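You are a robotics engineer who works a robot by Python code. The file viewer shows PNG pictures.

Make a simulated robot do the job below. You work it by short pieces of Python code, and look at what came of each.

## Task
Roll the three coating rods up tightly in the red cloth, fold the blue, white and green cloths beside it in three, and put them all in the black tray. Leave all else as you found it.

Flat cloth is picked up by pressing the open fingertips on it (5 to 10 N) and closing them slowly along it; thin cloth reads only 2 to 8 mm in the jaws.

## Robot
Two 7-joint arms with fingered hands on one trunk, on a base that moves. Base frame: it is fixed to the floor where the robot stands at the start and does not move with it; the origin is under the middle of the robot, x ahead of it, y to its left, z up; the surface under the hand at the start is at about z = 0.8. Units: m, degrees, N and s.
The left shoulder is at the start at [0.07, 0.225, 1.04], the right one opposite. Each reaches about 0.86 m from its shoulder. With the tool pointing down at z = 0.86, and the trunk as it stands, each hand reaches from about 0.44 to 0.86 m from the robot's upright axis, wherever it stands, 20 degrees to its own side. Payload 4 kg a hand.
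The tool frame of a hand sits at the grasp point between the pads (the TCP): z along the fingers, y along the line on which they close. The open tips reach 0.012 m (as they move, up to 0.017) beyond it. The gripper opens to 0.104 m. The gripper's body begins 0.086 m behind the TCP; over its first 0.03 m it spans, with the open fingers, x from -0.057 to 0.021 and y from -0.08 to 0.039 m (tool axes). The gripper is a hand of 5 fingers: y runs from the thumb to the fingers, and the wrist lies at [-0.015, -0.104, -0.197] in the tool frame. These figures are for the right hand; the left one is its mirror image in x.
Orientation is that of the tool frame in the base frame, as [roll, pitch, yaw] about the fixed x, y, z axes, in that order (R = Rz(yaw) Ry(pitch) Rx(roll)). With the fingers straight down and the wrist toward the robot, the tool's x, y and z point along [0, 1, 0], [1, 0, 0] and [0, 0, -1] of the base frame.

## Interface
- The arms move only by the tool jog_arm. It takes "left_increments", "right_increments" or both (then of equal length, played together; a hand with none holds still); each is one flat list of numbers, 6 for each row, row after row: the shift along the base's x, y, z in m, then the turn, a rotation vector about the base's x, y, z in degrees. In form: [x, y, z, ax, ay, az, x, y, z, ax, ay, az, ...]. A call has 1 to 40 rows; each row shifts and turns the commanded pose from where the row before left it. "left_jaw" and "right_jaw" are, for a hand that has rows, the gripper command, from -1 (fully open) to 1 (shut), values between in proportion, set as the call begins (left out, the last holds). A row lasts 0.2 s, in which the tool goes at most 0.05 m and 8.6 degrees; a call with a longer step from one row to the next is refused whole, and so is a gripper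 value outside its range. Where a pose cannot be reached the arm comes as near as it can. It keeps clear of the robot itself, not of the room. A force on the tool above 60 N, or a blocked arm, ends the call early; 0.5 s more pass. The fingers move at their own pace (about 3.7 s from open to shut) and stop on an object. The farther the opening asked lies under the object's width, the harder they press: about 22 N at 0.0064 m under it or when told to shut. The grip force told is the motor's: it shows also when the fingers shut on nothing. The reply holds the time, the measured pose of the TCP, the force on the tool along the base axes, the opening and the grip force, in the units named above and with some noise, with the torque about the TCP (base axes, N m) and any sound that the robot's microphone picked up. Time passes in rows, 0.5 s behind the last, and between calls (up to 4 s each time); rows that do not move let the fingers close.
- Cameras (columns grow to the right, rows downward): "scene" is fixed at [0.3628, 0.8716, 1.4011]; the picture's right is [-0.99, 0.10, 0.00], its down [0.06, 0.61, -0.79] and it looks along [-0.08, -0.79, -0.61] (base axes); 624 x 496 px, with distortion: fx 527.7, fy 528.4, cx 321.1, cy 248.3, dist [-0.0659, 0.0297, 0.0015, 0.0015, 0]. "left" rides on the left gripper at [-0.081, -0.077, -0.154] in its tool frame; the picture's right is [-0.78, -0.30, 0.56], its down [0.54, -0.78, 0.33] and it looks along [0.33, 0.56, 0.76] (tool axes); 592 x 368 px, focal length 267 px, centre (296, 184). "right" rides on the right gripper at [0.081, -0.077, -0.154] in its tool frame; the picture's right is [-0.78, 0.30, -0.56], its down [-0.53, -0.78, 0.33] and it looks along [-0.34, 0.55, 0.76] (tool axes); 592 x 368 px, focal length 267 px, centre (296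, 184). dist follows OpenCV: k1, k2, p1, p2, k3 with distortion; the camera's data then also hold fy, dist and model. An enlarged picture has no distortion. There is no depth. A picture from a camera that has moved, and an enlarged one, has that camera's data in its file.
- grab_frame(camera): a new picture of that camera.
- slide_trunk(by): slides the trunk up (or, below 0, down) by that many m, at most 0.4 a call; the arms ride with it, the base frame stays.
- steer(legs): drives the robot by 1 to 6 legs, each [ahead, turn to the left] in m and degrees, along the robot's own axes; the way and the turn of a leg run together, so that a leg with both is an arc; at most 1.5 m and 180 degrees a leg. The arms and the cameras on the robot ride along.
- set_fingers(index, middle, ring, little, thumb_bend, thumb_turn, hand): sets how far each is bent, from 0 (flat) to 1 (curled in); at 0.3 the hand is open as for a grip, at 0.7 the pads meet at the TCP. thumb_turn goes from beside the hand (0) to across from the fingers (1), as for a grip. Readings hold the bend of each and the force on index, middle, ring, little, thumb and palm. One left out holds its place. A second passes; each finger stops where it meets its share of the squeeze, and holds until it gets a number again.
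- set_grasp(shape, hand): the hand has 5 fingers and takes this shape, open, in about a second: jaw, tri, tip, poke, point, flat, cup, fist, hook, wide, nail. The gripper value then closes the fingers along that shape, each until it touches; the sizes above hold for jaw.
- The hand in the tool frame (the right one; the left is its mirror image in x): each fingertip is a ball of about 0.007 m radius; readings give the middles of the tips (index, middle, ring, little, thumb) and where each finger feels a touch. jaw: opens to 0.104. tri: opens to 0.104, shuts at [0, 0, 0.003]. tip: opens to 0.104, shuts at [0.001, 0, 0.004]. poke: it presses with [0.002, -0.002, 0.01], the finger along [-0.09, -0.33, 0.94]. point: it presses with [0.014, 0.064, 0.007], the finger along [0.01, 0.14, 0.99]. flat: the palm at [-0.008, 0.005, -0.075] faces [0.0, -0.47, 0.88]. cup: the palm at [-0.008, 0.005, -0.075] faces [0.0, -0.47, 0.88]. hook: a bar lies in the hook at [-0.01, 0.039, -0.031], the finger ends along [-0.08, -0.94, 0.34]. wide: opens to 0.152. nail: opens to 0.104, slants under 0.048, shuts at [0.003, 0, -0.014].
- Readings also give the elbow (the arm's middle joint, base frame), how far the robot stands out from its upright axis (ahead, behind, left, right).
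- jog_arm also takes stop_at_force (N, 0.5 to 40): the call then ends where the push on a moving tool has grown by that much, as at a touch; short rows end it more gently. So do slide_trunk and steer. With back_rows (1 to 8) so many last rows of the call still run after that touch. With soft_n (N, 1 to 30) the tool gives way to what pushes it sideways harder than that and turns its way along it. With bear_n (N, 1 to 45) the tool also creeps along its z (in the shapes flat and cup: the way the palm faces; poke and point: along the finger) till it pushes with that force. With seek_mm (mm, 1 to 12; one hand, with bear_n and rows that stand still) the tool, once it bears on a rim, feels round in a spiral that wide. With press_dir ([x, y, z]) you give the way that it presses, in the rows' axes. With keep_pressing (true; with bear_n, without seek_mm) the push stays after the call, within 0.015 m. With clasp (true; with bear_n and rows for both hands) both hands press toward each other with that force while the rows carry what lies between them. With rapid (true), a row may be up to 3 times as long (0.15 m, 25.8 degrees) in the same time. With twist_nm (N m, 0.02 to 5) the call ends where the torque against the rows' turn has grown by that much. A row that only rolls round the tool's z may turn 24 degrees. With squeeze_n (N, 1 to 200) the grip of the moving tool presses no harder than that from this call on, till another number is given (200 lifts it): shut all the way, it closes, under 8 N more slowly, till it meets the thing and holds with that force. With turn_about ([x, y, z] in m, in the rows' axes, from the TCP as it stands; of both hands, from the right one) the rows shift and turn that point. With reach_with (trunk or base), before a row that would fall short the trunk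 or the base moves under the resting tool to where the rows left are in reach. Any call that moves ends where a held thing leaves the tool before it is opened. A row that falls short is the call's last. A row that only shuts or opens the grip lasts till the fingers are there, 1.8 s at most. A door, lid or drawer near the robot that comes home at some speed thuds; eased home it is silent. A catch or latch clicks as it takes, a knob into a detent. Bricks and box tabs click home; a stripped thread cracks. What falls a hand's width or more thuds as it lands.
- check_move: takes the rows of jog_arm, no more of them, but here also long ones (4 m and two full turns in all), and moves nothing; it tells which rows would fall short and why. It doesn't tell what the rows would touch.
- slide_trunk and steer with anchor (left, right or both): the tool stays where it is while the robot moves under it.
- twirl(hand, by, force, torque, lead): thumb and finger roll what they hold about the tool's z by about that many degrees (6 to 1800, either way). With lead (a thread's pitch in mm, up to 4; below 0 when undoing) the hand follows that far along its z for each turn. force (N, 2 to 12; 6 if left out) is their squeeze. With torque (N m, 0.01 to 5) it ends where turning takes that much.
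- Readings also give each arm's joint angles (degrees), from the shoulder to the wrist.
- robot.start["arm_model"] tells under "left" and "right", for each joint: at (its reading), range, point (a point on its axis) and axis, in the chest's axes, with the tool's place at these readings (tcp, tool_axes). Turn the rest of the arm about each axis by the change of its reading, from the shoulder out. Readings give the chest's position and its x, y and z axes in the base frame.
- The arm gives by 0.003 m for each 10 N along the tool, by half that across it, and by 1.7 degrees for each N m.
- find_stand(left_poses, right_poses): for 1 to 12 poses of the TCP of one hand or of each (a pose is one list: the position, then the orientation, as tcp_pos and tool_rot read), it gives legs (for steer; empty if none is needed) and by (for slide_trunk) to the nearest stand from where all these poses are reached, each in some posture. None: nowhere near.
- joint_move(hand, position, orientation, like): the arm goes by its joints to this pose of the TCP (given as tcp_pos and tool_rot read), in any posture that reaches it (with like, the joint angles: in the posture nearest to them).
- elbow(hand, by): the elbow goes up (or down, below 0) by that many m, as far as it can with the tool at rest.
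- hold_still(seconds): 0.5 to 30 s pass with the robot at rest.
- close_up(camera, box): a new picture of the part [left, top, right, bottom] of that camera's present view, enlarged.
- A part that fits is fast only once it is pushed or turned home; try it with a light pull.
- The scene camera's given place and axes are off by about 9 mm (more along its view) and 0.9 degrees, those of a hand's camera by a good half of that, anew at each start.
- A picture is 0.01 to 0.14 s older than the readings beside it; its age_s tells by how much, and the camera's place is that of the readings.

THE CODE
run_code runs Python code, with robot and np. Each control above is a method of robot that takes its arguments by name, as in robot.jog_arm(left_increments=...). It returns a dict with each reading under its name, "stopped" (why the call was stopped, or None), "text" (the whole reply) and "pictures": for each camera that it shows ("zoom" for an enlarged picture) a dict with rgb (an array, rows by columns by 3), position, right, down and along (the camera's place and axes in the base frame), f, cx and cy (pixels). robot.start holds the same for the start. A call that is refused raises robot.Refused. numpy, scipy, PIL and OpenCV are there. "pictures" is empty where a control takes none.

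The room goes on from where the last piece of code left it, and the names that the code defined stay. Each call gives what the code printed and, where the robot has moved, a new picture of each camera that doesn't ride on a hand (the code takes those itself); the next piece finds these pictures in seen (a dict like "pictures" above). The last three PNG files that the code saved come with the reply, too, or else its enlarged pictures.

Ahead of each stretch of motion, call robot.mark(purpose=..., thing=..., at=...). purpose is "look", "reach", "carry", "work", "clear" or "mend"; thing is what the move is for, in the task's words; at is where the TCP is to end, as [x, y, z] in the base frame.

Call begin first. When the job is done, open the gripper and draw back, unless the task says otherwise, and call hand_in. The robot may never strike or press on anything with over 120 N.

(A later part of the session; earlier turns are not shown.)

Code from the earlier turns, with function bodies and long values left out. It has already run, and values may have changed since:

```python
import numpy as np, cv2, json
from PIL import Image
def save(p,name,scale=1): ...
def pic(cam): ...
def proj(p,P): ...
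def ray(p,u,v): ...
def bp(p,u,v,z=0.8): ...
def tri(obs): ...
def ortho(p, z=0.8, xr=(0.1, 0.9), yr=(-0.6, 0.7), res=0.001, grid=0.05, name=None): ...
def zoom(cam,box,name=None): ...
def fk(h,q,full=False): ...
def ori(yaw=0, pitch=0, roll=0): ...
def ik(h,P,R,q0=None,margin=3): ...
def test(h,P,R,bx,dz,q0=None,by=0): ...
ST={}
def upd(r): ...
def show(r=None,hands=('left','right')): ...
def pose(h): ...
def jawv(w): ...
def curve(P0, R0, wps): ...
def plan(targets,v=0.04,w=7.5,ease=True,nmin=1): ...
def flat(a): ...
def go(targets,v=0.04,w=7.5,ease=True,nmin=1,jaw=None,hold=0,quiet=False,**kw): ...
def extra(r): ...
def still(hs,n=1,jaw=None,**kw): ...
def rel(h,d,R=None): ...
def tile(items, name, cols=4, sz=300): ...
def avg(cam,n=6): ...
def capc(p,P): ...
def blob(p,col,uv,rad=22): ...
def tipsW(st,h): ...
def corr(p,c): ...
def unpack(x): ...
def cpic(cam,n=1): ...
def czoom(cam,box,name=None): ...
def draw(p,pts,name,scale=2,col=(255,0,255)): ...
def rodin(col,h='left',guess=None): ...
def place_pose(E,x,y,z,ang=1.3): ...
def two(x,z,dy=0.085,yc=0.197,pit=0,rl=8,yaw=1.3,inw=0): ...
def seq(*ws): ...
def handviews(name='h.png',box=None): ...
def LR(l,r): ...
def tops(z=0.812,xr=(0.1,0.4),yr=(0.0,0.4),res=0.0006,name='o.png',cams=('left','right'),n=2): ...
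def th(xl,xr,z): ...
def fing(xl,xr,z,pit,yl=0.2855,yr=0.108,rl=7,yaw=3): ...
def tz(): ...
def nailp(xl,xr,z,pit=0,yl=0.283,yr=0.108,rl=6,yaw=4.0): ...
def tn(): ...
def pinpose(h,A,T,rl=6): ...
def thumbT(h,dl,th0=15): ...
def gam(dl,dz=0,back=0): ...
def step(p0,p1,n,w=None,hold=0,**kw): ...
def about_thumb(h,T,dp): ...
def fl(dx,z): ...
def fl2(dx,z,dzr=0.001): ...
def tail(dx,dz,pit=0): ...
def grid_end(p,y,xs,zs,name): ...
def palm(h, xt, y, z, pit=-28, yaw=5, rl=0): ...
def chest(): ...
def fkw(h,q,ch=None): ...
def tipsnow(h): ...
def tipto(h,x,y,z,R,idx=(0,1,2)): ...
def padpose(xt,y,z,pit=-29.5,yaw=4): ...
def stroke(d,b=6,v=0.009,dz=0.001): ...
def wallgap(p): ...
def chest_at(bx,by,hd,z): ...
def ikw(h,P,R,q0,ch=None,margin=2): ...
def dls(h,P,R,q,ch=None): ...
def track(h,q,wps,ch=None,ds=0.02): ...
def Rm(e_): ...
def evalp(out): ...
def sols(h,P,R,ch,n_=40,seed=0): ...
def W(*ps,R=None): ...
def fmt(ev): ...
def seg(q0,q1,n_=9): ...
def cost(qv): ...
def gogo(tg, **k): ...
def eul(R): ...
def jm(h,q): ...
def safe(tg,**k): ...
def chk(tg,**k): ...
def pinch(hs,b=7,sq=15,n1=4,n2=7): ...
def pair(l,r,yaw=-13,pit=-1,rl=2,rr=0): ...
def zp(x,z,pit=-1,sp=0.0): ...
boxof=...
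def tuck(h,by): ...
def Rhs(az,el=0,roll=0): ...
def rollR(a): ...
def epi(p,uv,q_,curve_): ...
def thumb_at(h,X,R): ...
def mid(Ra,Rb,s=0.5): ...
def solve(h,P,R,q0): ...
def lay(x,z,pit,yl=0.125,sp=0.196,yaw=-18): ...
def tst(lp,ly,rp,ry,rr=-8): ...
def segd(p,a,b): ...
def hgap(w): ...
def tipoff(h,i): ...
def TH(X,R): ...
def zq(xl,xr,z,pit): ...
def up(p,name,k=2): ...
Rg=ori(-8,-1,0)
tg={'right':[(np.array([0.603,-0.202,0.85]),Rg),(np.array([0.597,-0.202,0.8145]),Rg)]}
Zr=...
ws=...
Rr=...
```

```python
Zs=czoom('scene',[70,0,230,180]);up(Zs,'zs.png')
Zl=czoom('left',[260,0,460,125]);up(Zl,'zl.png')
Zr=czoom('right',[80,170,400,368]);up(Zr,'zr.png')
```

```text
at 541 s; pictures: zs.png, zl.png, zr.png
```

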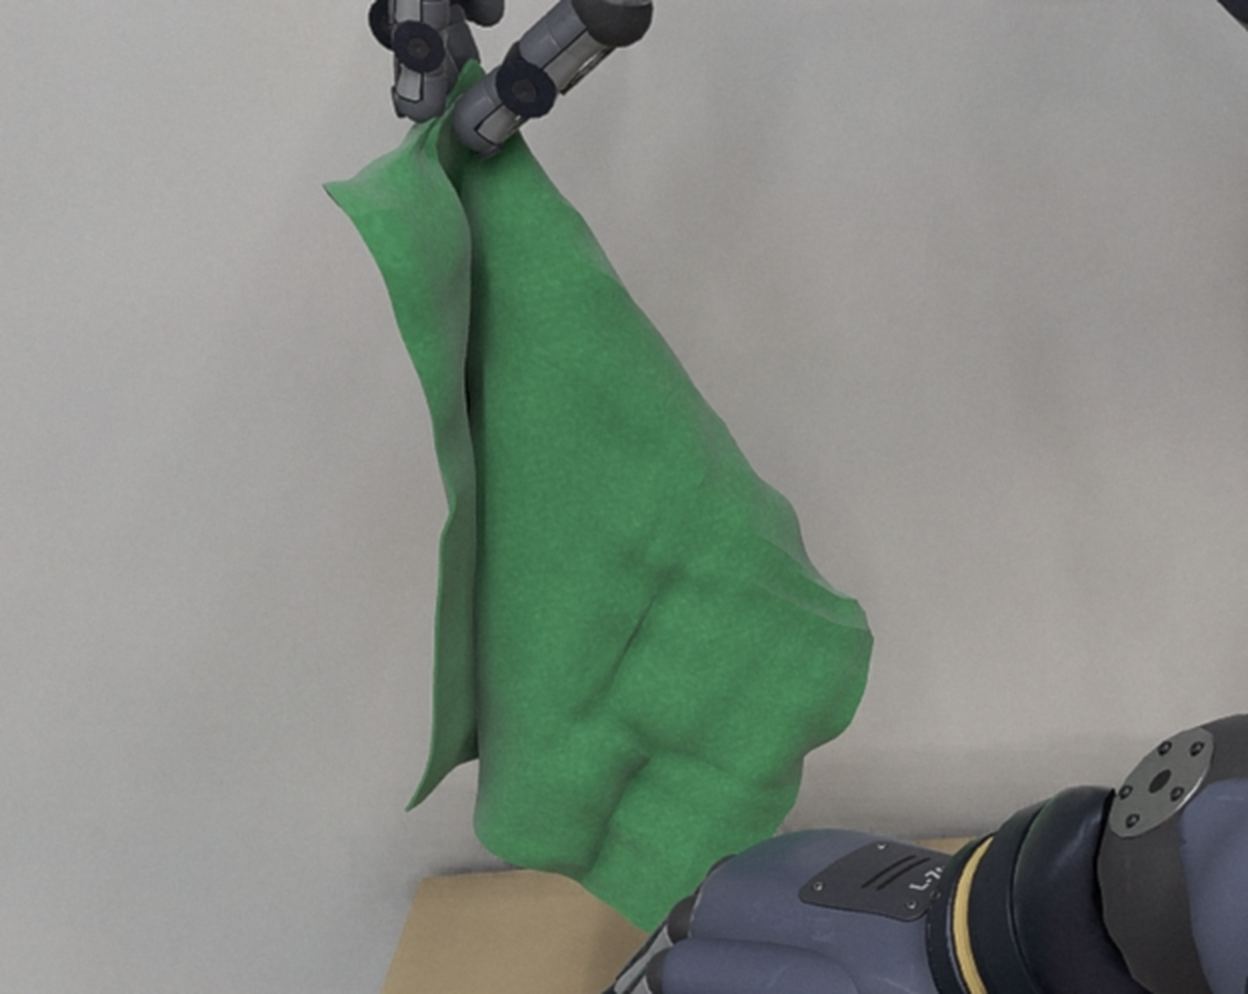

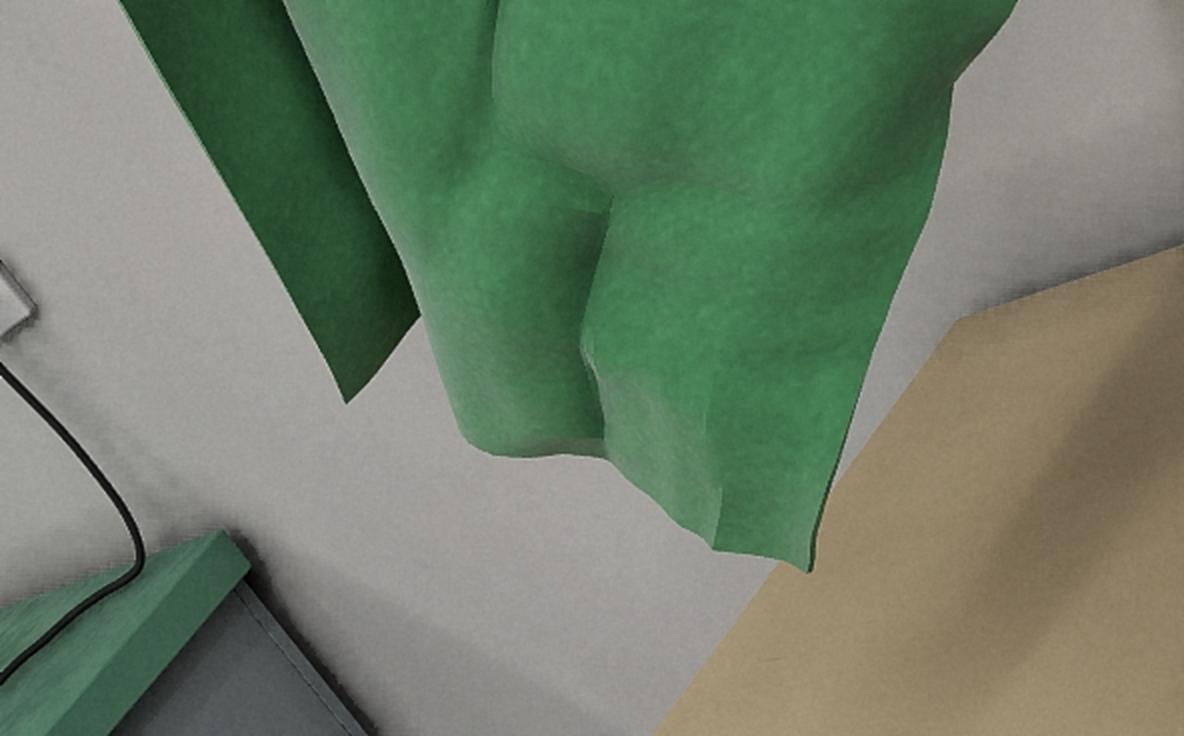

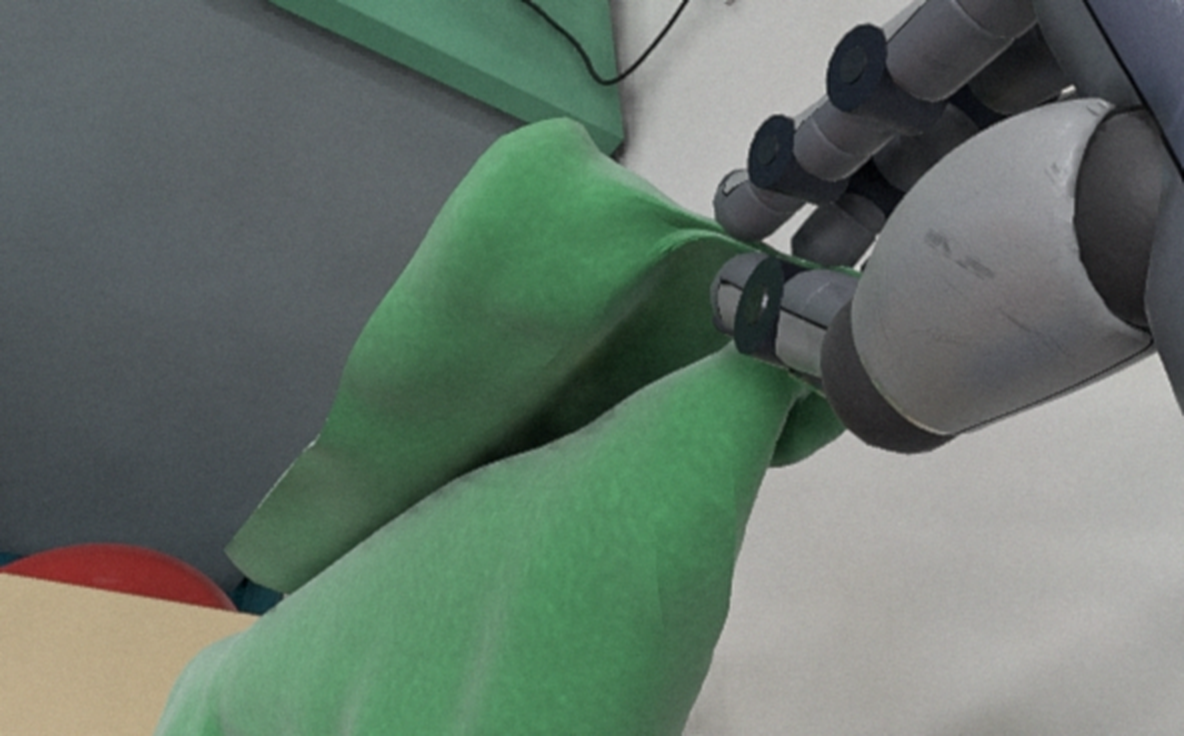

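```python
def T3(*o): 
    X,er=tri([(p,u/2,v/2) for p,u,v in o]);print(X.round(4),np.round(er,4));return X
B=T3((Zs,407,810),(Zl,346,403),(Zr,225,550))
T3((Zs,407,810),(Zl,346,403));T3((Zl,346,403),(Zr,225,550))
K1=T3((Zs,323,185),(Zr,570,120))
K2=T3((Zs,450,512),(Zr,320,438))
print('B-grip',np.linalg.norm(B-pose('right')[0]),'B-K1',np.linalg.norm(B-K1))
```

```text
[ 0.642  -0.011   0.9679] [0.0007 0.0012 0.0015]
[ 0.6419 -0.0121  0.9673] [0.0004 0.0004]
[ 0.6425 -0.0112  0.968 ] [0.0013 0.0013]
[ 0.6141 -0.0015  1.1662] [0.0009 0.0009]
[0.6016 0.0028 1.0723] [0.0016 0.0016]
B-grip 0.225508667859471 B-K1 0.20053064545763732
at 541 s; pictures: none, as the robot has not moved
```

```python
T3((Zs,480,835),(Zl,470,440));T3((Zs,477,760),(Zl,420,316));T3((Zs,590,875),(Zl,605,457));T3((Zs,645,755),(Zl,612,195));T3((Zs,805,755),(Zl,955,80))
cr=np.array([(730,345),(600,420),(480,470),(260,620),(190,660),(160,730)])/2
for v in (300,450,600,700,800): print(v,epi(Zs,(480/2,v/2),Zr,cr))
for az,el in [(-90,-45),(-80,-45),(-70,-45),(-80,-30),(-70,-30),(-80,-55),(-60,-45)]:
    R=Rhs(az,el,0);X=np.array([0.638,-0.017,0.978])
    o=track('left',ST['left_joint angles'],[(X-0.08*R[:,2],R),(X,R)]);print(az,el,fmt(evalp(o)),o[-1][0].round(0),hgap(LR((X,R),pose('right'))))
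```

```text
[ 0.6238 -0.0203  0.9497] [0.0023 0.0023]
[ 0.6195 -0.0237  0.9757] [0.0018 0.0018]
[ 0.5905 -0.0178  0.9364] [0.0001 0.0001]
[ 0.5653 -0.0258  0.9767] [0.0013 0.0013]
[ 0.5168 -0.0453  0.964 ] [0.0008 0.0008]
300 (array([0.3848, 0.7692, 1.3653]), np.float64(14443.6))
450 (array([0.3855, 0.7707, 1.3611]), np.float64(14443.6))
600 (array([0.3862, 0.7725, 1.3569]), np.float64(14443.6))
700 (array([0.3866, 0.7738, 1.3541]), np.float64(14443.6))
800 (array([0.387 , 0.7752, 1.3513]), np.float64(14443.6))
-90 -45 er 0.000 mg 23 j4 wall 0.385 ez 1.09 ey 0.38..0.56 [ 42.  22. -52.  82.  28. -42.  79.] [0.135 0.108 0.135]
-80 -45 er 0.000 mg 23 j4 wall 0.366 ez 1.07 ey 0.36..0.56 [ 37.  17. -46.  85.  12. -50.  90.] [0.133 0.101 0.119]
-70 -45 er 0.000 mg 23 j4 wall 0.342 ez 1.05 ey 0.34..0.56 [ 33.  12. -43.  87.  -1. -57.  98.] [0.134 0.093 0.108]
-80 -30 er 0.000 mg 23 j4 wall 0.394 ez 1.05 ey 0.37..0.56 [ 30.  18. -42.  84.  11. -32.  94.] [0.139 0.13  0.166]
-70 -30 er 0.000 mg 23 j4 wall 0.369 ez 1.03 ey 0.34..0.56 [ 25.  11. -36.  86.  -7. -39. 104.] [0.134 0.116 0.153]
-80 -55 er 0.000 mg 23 j4 wall 0.341 ez 1.08 ey 0.34..0.56 [ 41.  15. -49.  84.  12. -60.  86.] [0.141 0.089 0.093]
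-60 -45 er 0.000 mg 22 j4 wall 0.315 ez 1.04 ey 0.31..0.56 [ 31.   6. -41.  86. -13. -64. 105.] [0.139 0.088 0.101]
at 541 s; pictures: none, as the robot has not moved
```

```python
cb=np.array([(225,550),(240,578),(285,595),(330,610)])/2
cs=np.array([(407,810),(445,770),(477,758)])/2
for uv in [(383,360),(420,316)]: print('bottom',epi(Zl,np.array(uv)/2,Zr,cb),epi(Zl,np.array(uv)/2,Zs,cs))
ce=np.array([(225,550),(270,490),(320,438)])/2
cs2=np.array([(407,810),(428,770),(435,680),(440,540),(450,512)])/2
for uv in [(315,340),(270,255),(205,150),(120,2)]: print('side',epi(Zl,np.array(uv)/2,Zr,ce),epi(Zl,np.array(uv)/2,Zs,cs2))
print(Zl['position'],Zr['position'])
```

```text
bottom (array([ 0.6344, -0.0205,  0.9698]), np.float64(0.2)) (array([ 0.6368, -0.0222,  0.9692]), np.float64(0.2))
bottom (array([ 0.6321, -0.0324,  0.9707]), np.float64(0.2)) (array([ 0.6329, -0.033 ,  0.9704]), np.float64(0.1))
side (array([ 0.6317, -0.008 ,  0.9838]), np.float64(3.5)) (array([ 0.63  , -0.0069,  0.9841]), np.float64(0.2))
side (array([ 0.6193, -0.0023,  1.0035]), np.float64(1.3)) (array([ 0.6237, -0.0054,  1.0027]), np.float64(0.4))
side (array([0.6122, 0.0011, 1.0251]), np.float64(0.3)) (array([ 0.6167, -0.002 ,  1.0247]), np.float64(0.5))
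side (array([0.6033, 0.0043, 1.051 ]), np.float64(0.1)) (array([6.090e-01, 3.000e-04, 1.051e+00]), np.float64(0.6))
[0.34572435 0.18734821 1.04949531] [0.44364168 0.06027851 1.26778788]
at 541 s; pictures: none, as the robot has not moved
```

```python
robot.mark(purpose='reach',thing='green cloth (second corner)',at=[0.63,-0.018,0.984])
nrm=np.array([0.786,-0.303,0.521])
z=Rhs(-95,-35)[:,2];y=nrm-(nrm@z)*z;y/=np.linalg.norm(y);y=y+Rhs(-95,-35)[:,1]*0.6;y/=np.linalg.norm(y)
Rb=np.c_[np.cross(y,z),y,z];print(Rb.round(2))
Xb=np.array([0.628,-0.022,0.983])+0.003*y-0.004*z
ws=[(np.array([0.585,0.105,1.0]),mid(pose('left')[1],Rb,0.6)),(Xb-0.075*z,Rb),(Xb-0.04*z,Rb)]
if safe({'left':ws+[(Xb,Rb)]},v=0.02):
    gogo({'left':ws},v=0.02,jaw={'left':jawv(0.027)})
    L,Rr=handviews('h.png')
    Zs=czoom('scene',[70,0,230,180]);up(Zs,'zs.png')
    Zl=czoom('left',[230,120,430,290]);up(Zl,'zl.png');print(tipsW(ST,'left').round(3))
```

```text
[[ 0.42  0.91 -0.07]
 [ 0.5  -0.29 -0.82]
 [-0.76  0.3  -0.57]]
left er 0.000 mg 24 j4 wall 0.431 ez 1.14 ey 0.42..0.57 [ 58.  31. -85.  74.  58.   3.  61.]
every row is in reach
t 544.3 stopped None base [-0.0094, 0.1244, -14.0] chest z 1.3172
  left [0.6343, 0.0128, 1.0084] [152.1, 49.7, 50.2] F [0.2, 2.5, 4.3] w 0.0283 g 0.0 ff [0.1, 0.0, 0.0, 0.1, 0.0, 0.0] q [62.4, 37.3, -89.5, 78.7, 58.1, 4.1, 64.9]
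[[6.490e-01 1.000e-03 1.016e+00]
 [6.590e-01 1.000e-02 1.004e+00]
 [6.650e-01 1.900e-02 9.940e-01]
 [6.730e-01 3.700e-02 9.890e-01]
 [6.140e-01 1.600e-02 1.000e+00]]
at 544 s; pictures: scene, h.png, zs.png, zl.png
```

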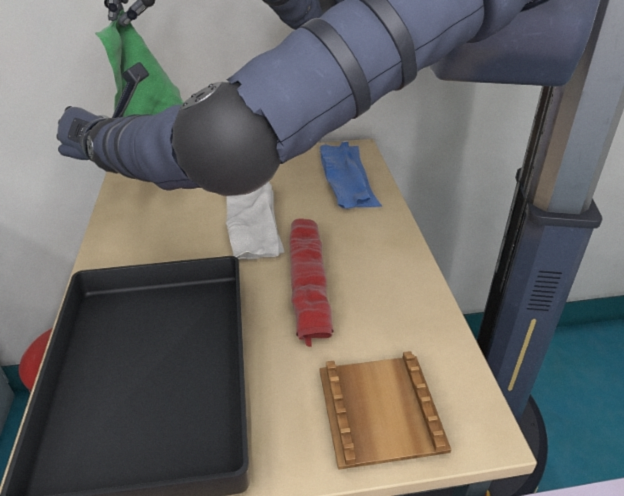

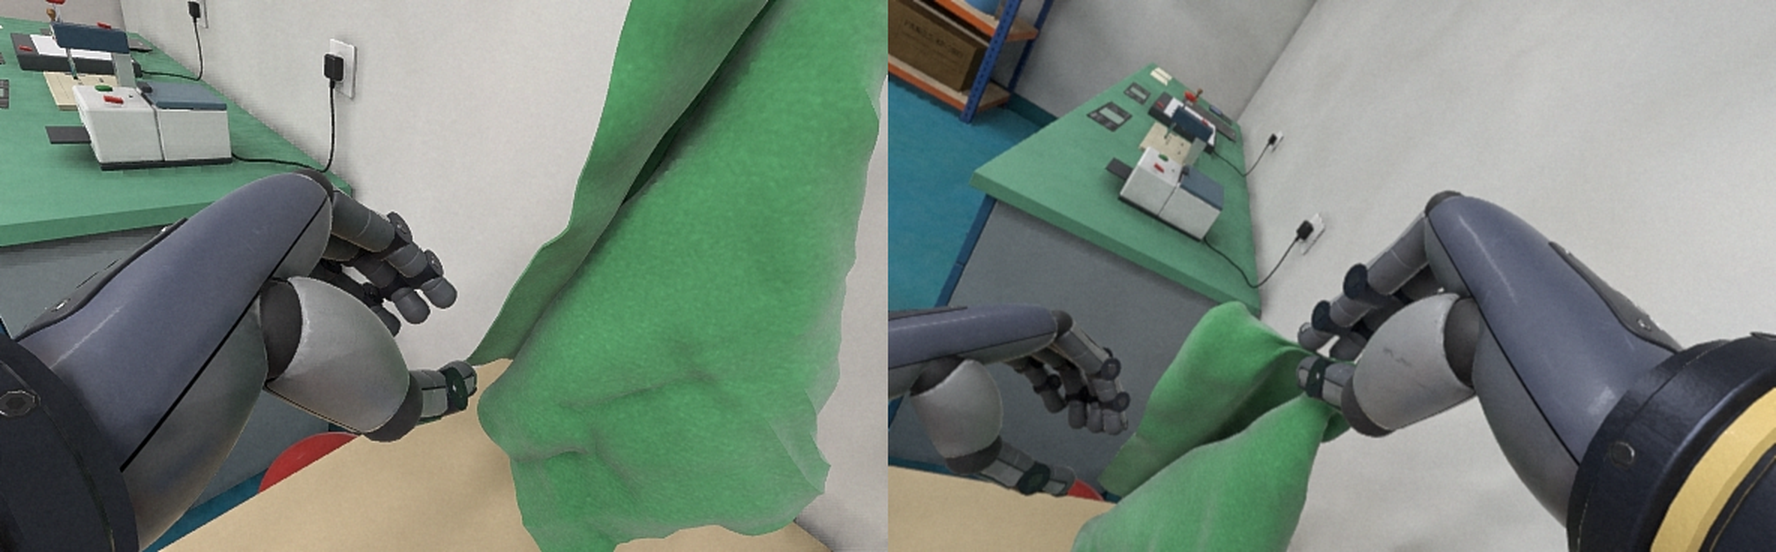

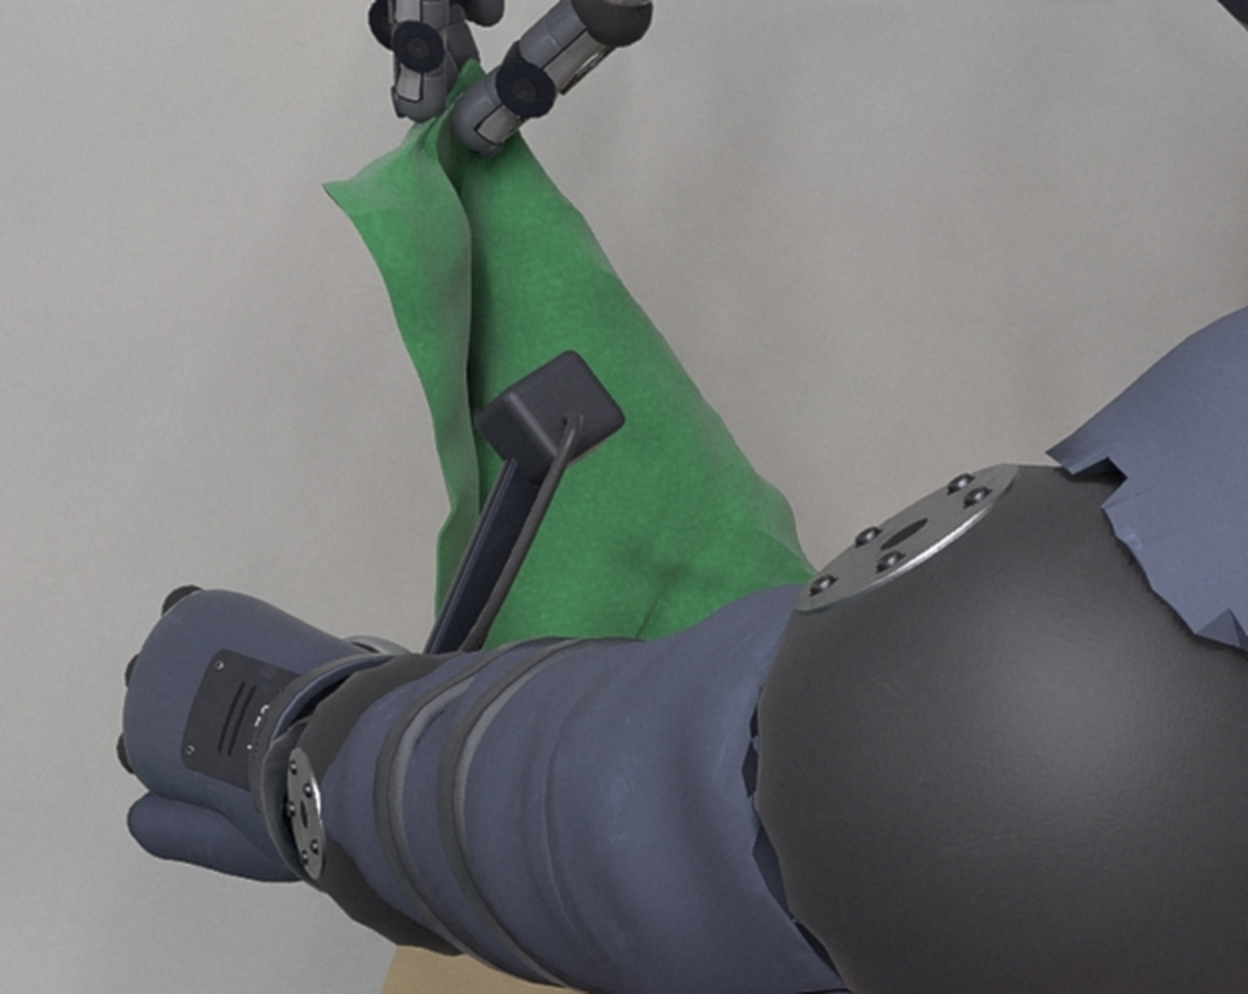

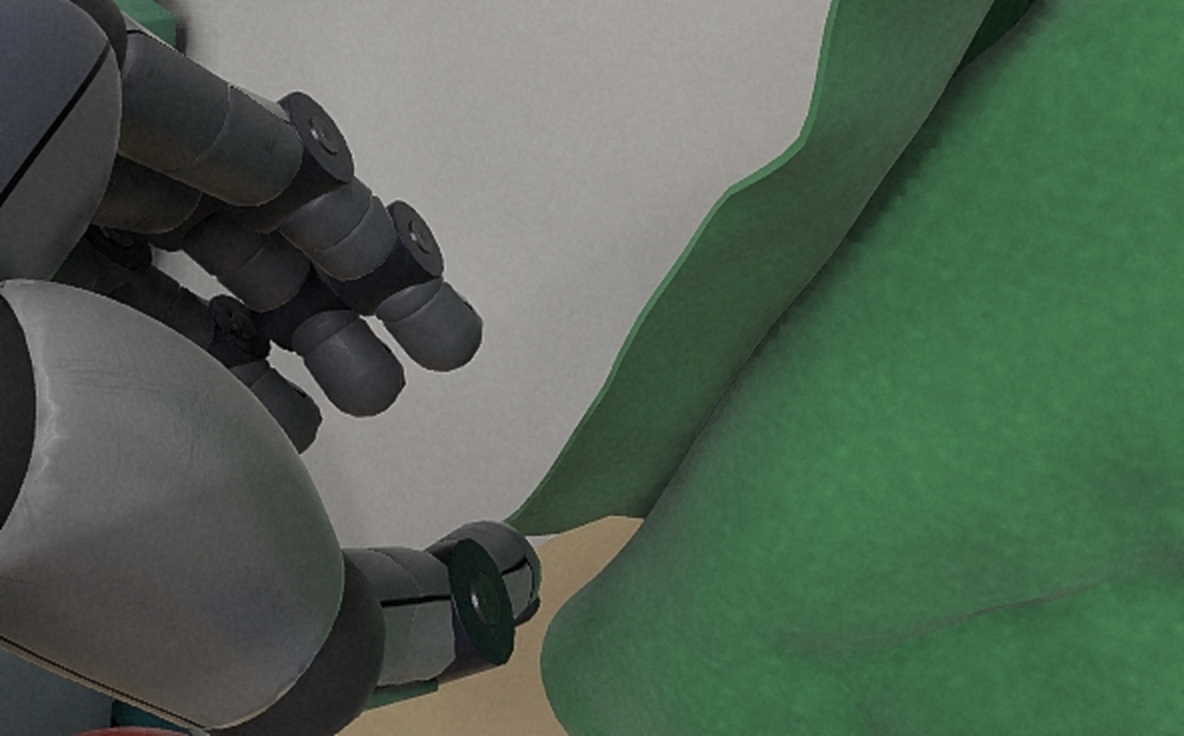

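```python
Zr=czoom('right',[80,230,280,368])
tw=tipsW(ST,'left');d=Xb-pose('left')[0]
def drawpath(Z,name,d,extra_pts=()):
    im=cv2.resize(Z['rgb'],None,fx=2,fy=2,interpolation=cv2.INTER_CUBIC).copy()
    for i,c in ((0,(255,0,0)),(1,(255,128,0)),(4,(0,0,255))):
        for s in (0,0.5,1):
            X=tw[i]+s*d;u=proj(Z,X)*2;r=0.007*Z['f']*2/((X-Z['position'])@Z['along']);cv2.circle(im,(int(u[0]),int(u[1])),int(r),c,2 if s==1 else 1)
    for X in extra_pts:
        u=proj(Z,np.array(X))*2;cv2.circle(im,(int(u[0]),int(u[1])),4,(255,255,0),-1)
    Image.fromarray(im).save(name)
pts=[(0.642,-0.0115,0.968),(0.631,-0.007,0.984),(0.622,-0.004,1.003),(0.635,-0.021,0.9695),(0.632,-0.033,0.9705)]
drawpath(Zl,'zl.png',d,pts);drawpath(Zr,'zr.png',d,pts);print((tw+d).round(3))
```

```text
[[ 0.646 -0.031  0.994]
 [ 0.655 -0.023  0.982]
 [ 0.661 -0.013  0.972]
 [ 0.67   0.004  0.967]
 [ 0.61  -0.016  0.978]]
at 544 s; pictures: zl.png, zr.png
```

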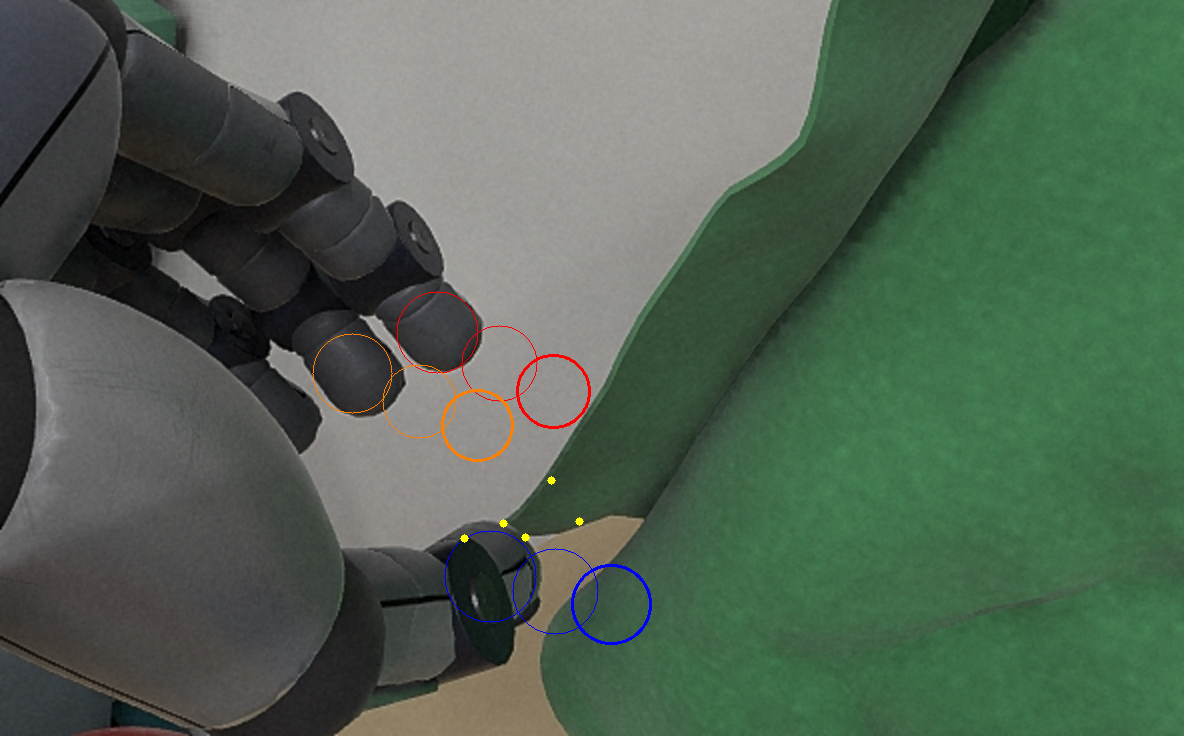

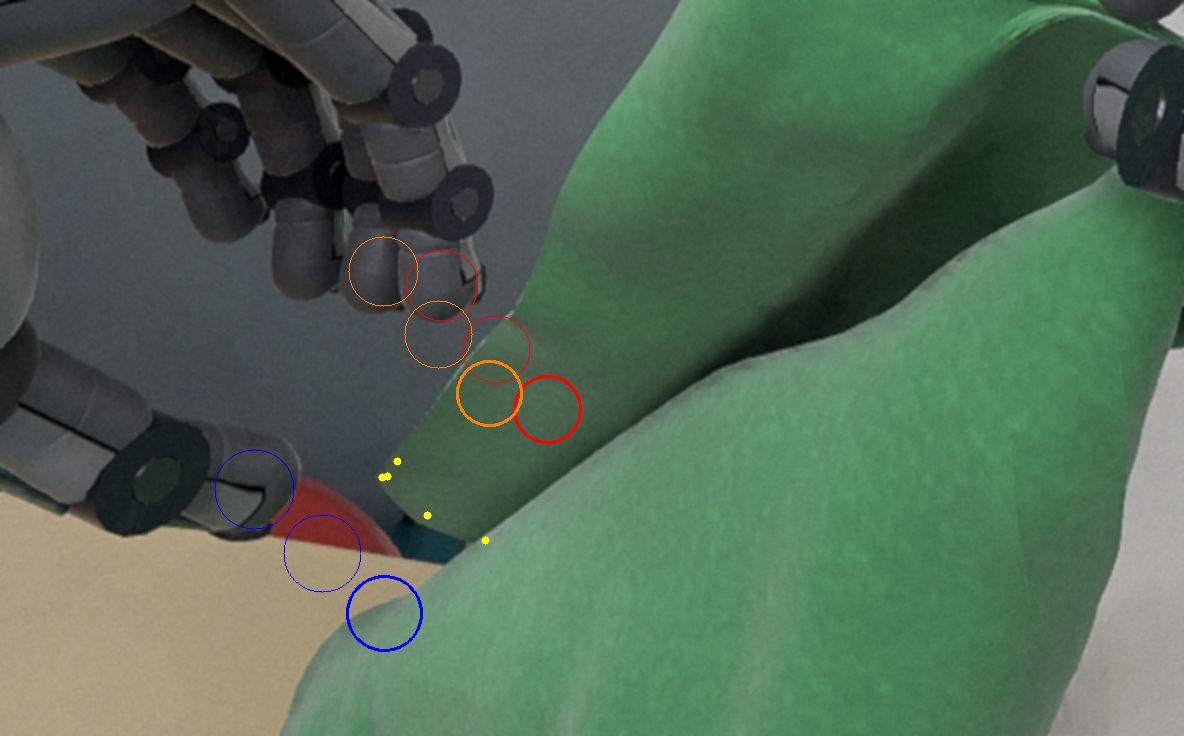

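```python
Xb2=Xb+0.002*y+np.array([0,0,0.002])
gogo({'left':[(Xb2,Rb)]},v=0.009)
tw=tipsW(ST,'left')
Zl=czoom('left',[230,120,430,290]);Zr=czoom('right',[80,230,280,368])
up(Zl,'zl.png');up(Zr,'zr.png')
```

```text
t 546.0 stopped None base [-0.0094, 0.1244, -14.0] chest z 1.3172
  left [0.6326, -0.0196, 0.9893] [152.0, 49.6, 50.0] F [0.8, 1.4, 4.3] w 0.0283 g 0.1 ff [0.0, 0.1, 0.0, 0.0, 0.0, 0.1] q [58.5, 31.5, -85.5, 73.7, 56.9, 2.9, 62.3]
at 546 s; pictures: scene, zl.png, zr.png
```

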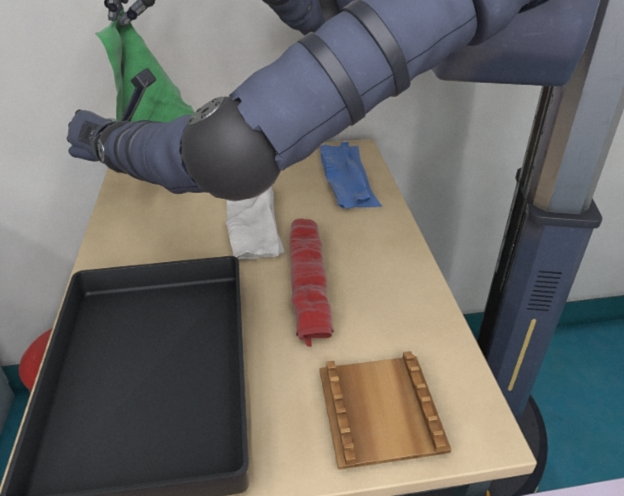

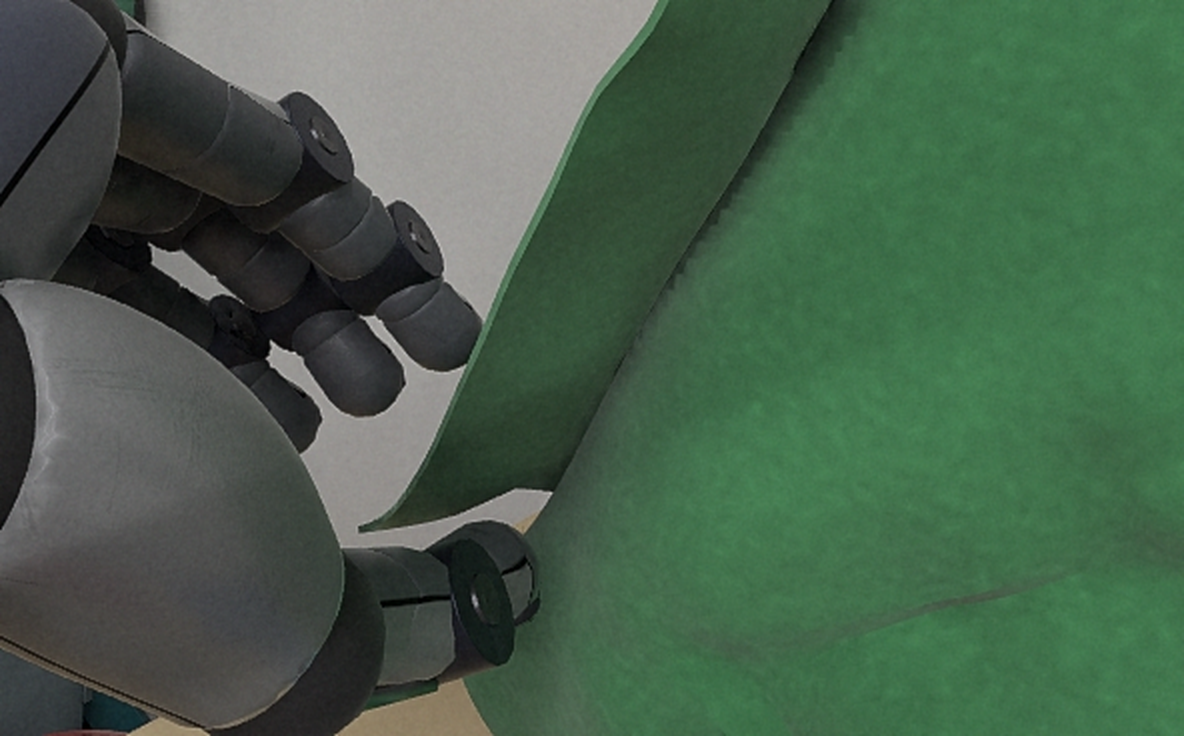

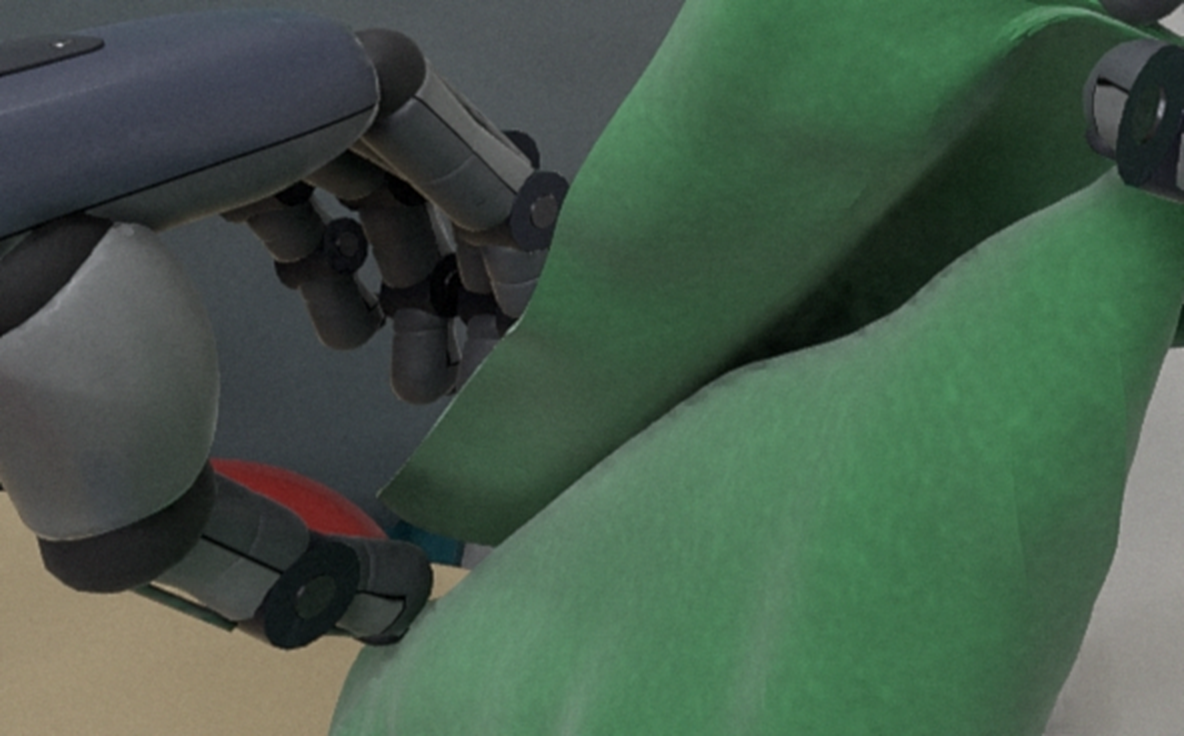

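```python
still(['left'],4,jaw={'left':1},squeeze_n=15)
P,_=pose('left')
gogo({'left':[(P+[0.005,0.045,0.02],None)]},v=0.012)
L,Rr=handviews('h.png')
```

```text
t 548.7 stopped None base [-0.0094, 0.1244, -14.0] chest z 1.3172
  left [0.6328, -0.0196, 0.989] [152.0, 49.6, 50.0] F [0.8, 1.2, 4.3] w 0.0 g 15.2 ff [0.0, 0.0, 0.1, 0.1, 0.0, 0.0] q [58.5, 31.5, -85.5, 73.7, 56.9, 2.9, 62.3]
t 550.6 stopped None base [-0.0094, 0.1244, -14.0] chest z 1.3172
  left [0.6379, 0.0246, 1.0093] [152.0, 49.6, 50.0] F [1.2, -0.6, 4.2] w 0.0 g 14.8 ff [0.0, 0.1, 0.0, 0.1, 0.0, 0.0] q [64.7, 38.7, -93.0, 78.6, 57.9, 6.3, 67.2]
at 551 s; pictures: scene, h.png
```

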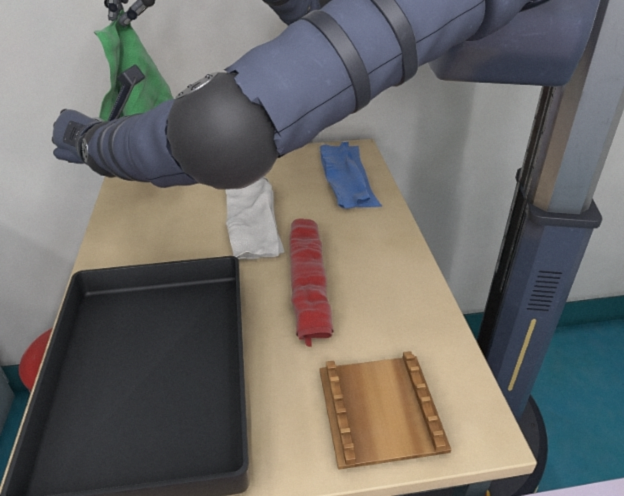

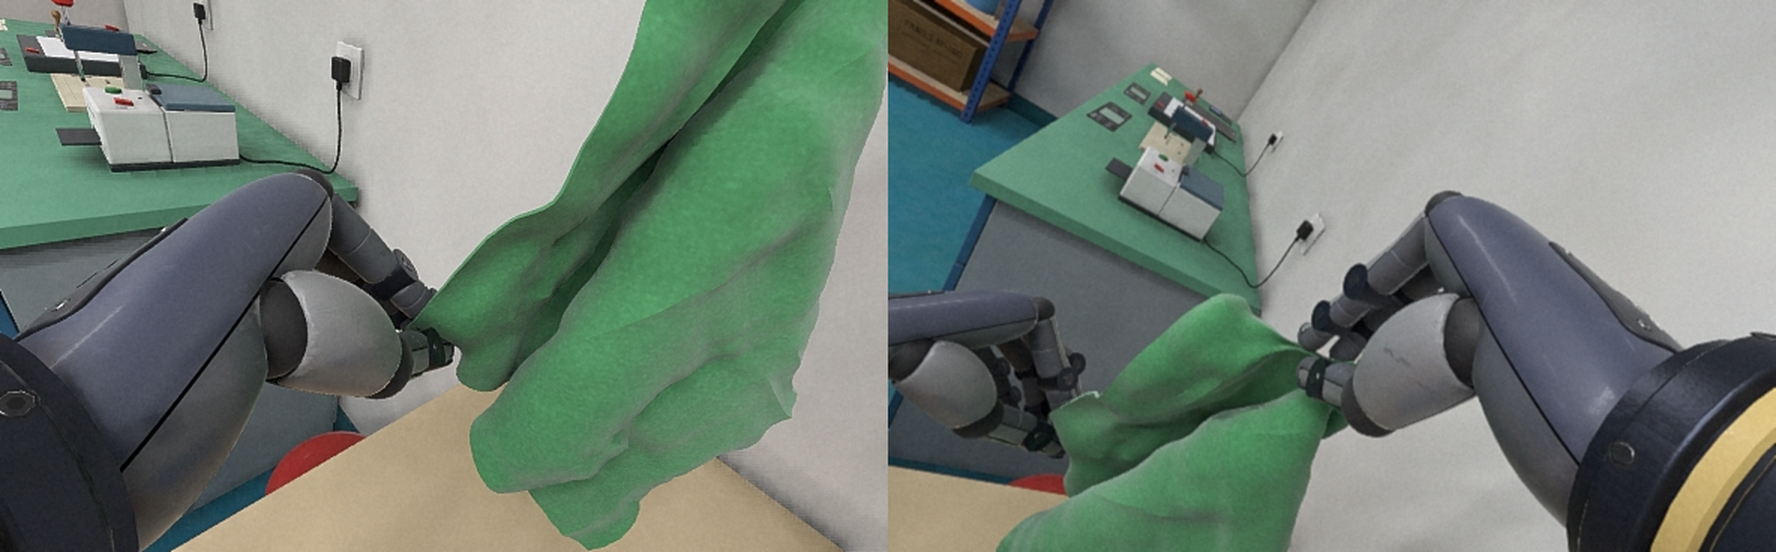

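```python
PL,RL=pose('left');PR,RR=pose('right')
RLf=ori(-15,-30,0);RRf=ori(-13,-32,0)
ws=[]
for s in (0.25,0.5,0.75,1.0):
    a=np.radians(-70*(1-s));pr=PR+(np.array([0.595,-0.07,1.15])-PR)*s
    pl=pr+0.2*np.array([0.24*(1-s)-0.02*s,np.cos(a),np.sin(a)])/np.linalg.norm([0.24*(1-s),1])
    ws.append(LR((pl,mid(RL,RLf,s)),(pr,mid(RR,RRf,s))));print(pl.round(3),pr.round(3),hgap(ws[-1]))
o=track('left',ST['left_joint angles'],[w['left'] for w in ws])
for q,er,_ in o[::2]: print(q.round(0))
print(safe(seq(*ws),v=0.02))
```

```text
[0.626 0.072 1.02 ] [ 0.591 -0.048  1.176] [0.118 0.16  0.187]
[0.614 0.108 1.054] [ 0.593 -0.055  1.168] [0.084 0.142 0.151]
[0.603 0.128 1.099] [ 0.594 -0.062  1.159] [0.052 0.116 0.113]
[0.591 0.13  1.15 ] [ 0.595 -0.07   1.15 ] [0.029 0.074 0.076]
[ 55.  41. -78.  84.  56.  -4.  58.]
[ 42.  43. -58.  94.  40. -20.  58.]
[ 38.  45. -51. 104.  28. -33.  63.]
[ 38.  46. -48. 112.  20. -46.  65.]
[ 41.  46. -49. 119.  15. -59.  65.]
[ 46.  43. -51. 123.  11. -74.  62.]
left er 0.000 mg 19 j4 wall 0.450 ez 1.13 ey 0.47..0.51 [ 49.  41. -52. 125.   9. -80.  60.]
right er 0.000 mg 34 j4 wall 0.024 ez 1.10 ey -0.23..-0.23 [ 45.  14. -46. 108.  -7. -81.  48.]
every row is in reach
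True
at 552 s; pictures: scene
```

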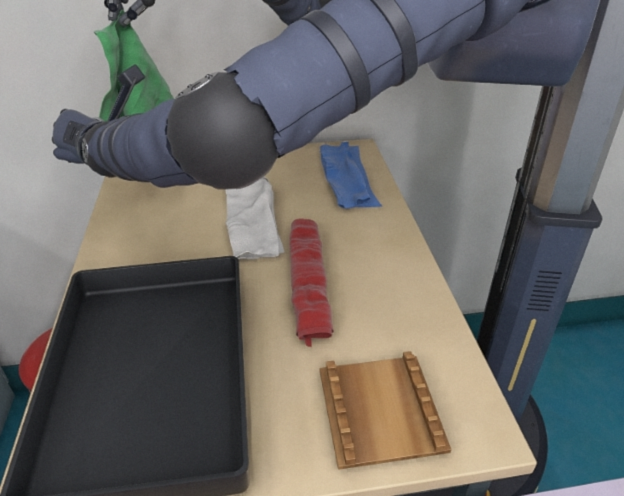

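```python
robot.mark(purpose='work',thing='green cloth (spread it out)',at=[0.591,0.13,1.15])
tuck('right',-0.045)
gogo(seq(*ws),v=0.018);print(ST['right_elbow'],ST['left_elbow'])
L,Rr=handviews('h.png')
Zs=czoom('scene',[50,0,250,220],'zs.png')
```

```text
right elbow [0.214, -0.158, 1.067] [38.0, 1.6, -34.0, 110.8, -12.1, -78.4, 30.0]
t 556.4 stopped None base [-0.0094, 0.1244, -14.0] chest z 1.3175
  left [0.5904, 0.1296, 1.1493] [150.2, -0.3, 75.0] F [0.0, 0.4, 0.0] w 0.0 g 14.9 ff [0.1, 0.1, 0.0, 0.0, 0.0, 0.0] q [51.0, 42.0, -54.6, 124.8, 9.2, -80.5, 62.0]
  right [0.5945, -0.0709, 1.1494] [148.0, 0.0, 77.0] F [-0.8, 1.7, 1.8] w 0.0 g 14.7 ff [0.1, 0.0, 0.0, 0.0, 0.1, 0.0] q [43.5, 12.9, -44.0, 108.1, -8.4, -80.5, 45.8]
[0.216, -0.223, 1.0921] [0.363, 0.481, 1.165]
at 557 s; pictures: scene, h.png, zs.png
```

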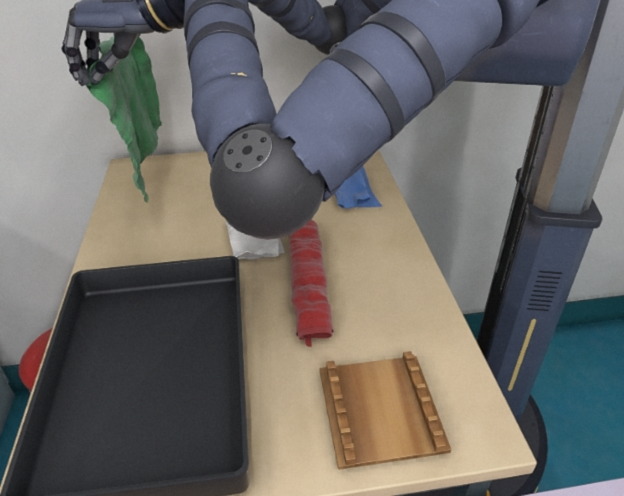

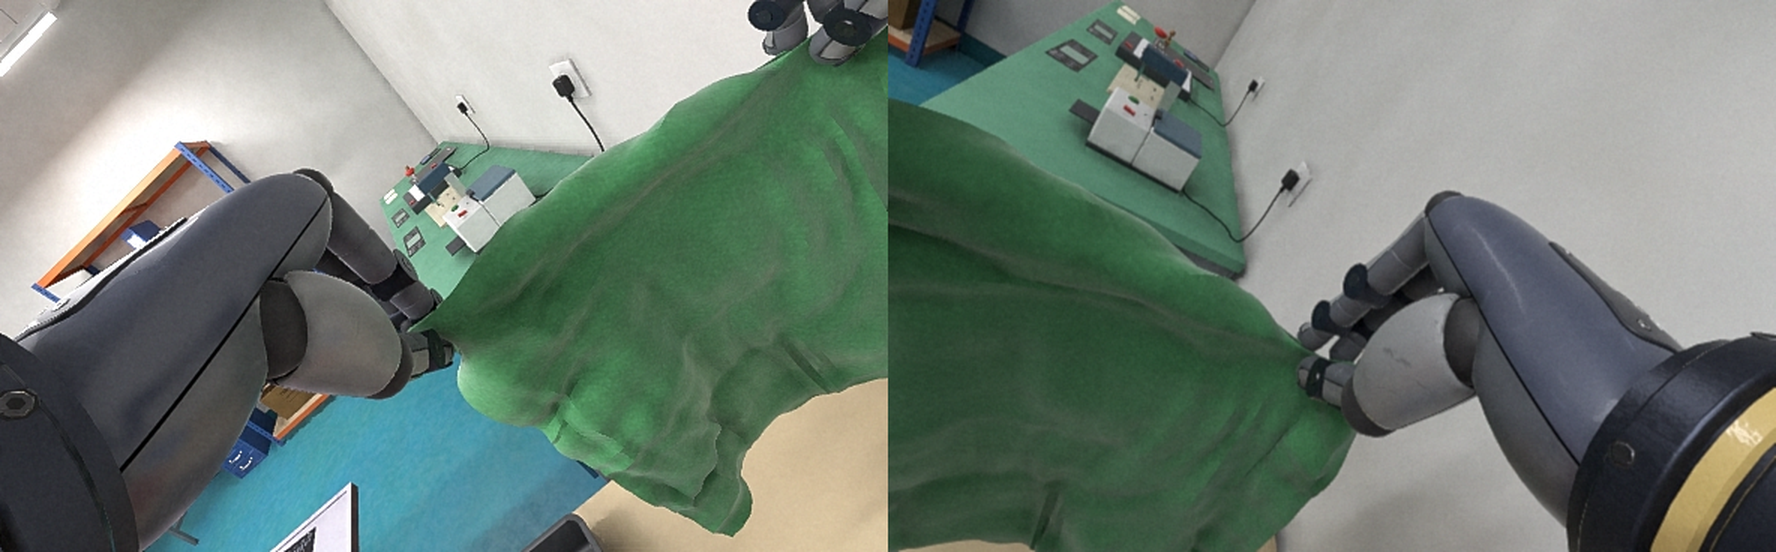

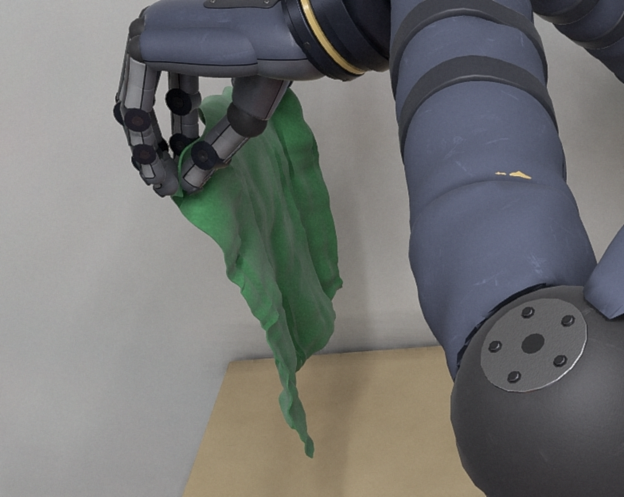

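```python
Zs=czoom('scene',[50,10,230,215]);up(Zs,'zs.png')
Zl=czoom('left',[250,0,592,368]);up(Zl,'zl.png')
Zr=czoom('right',[0,50,400,368]);up(Zr,'zr.png')
```

```text
at 557 s; pictures: zs.png, zl.png, zr.png
```

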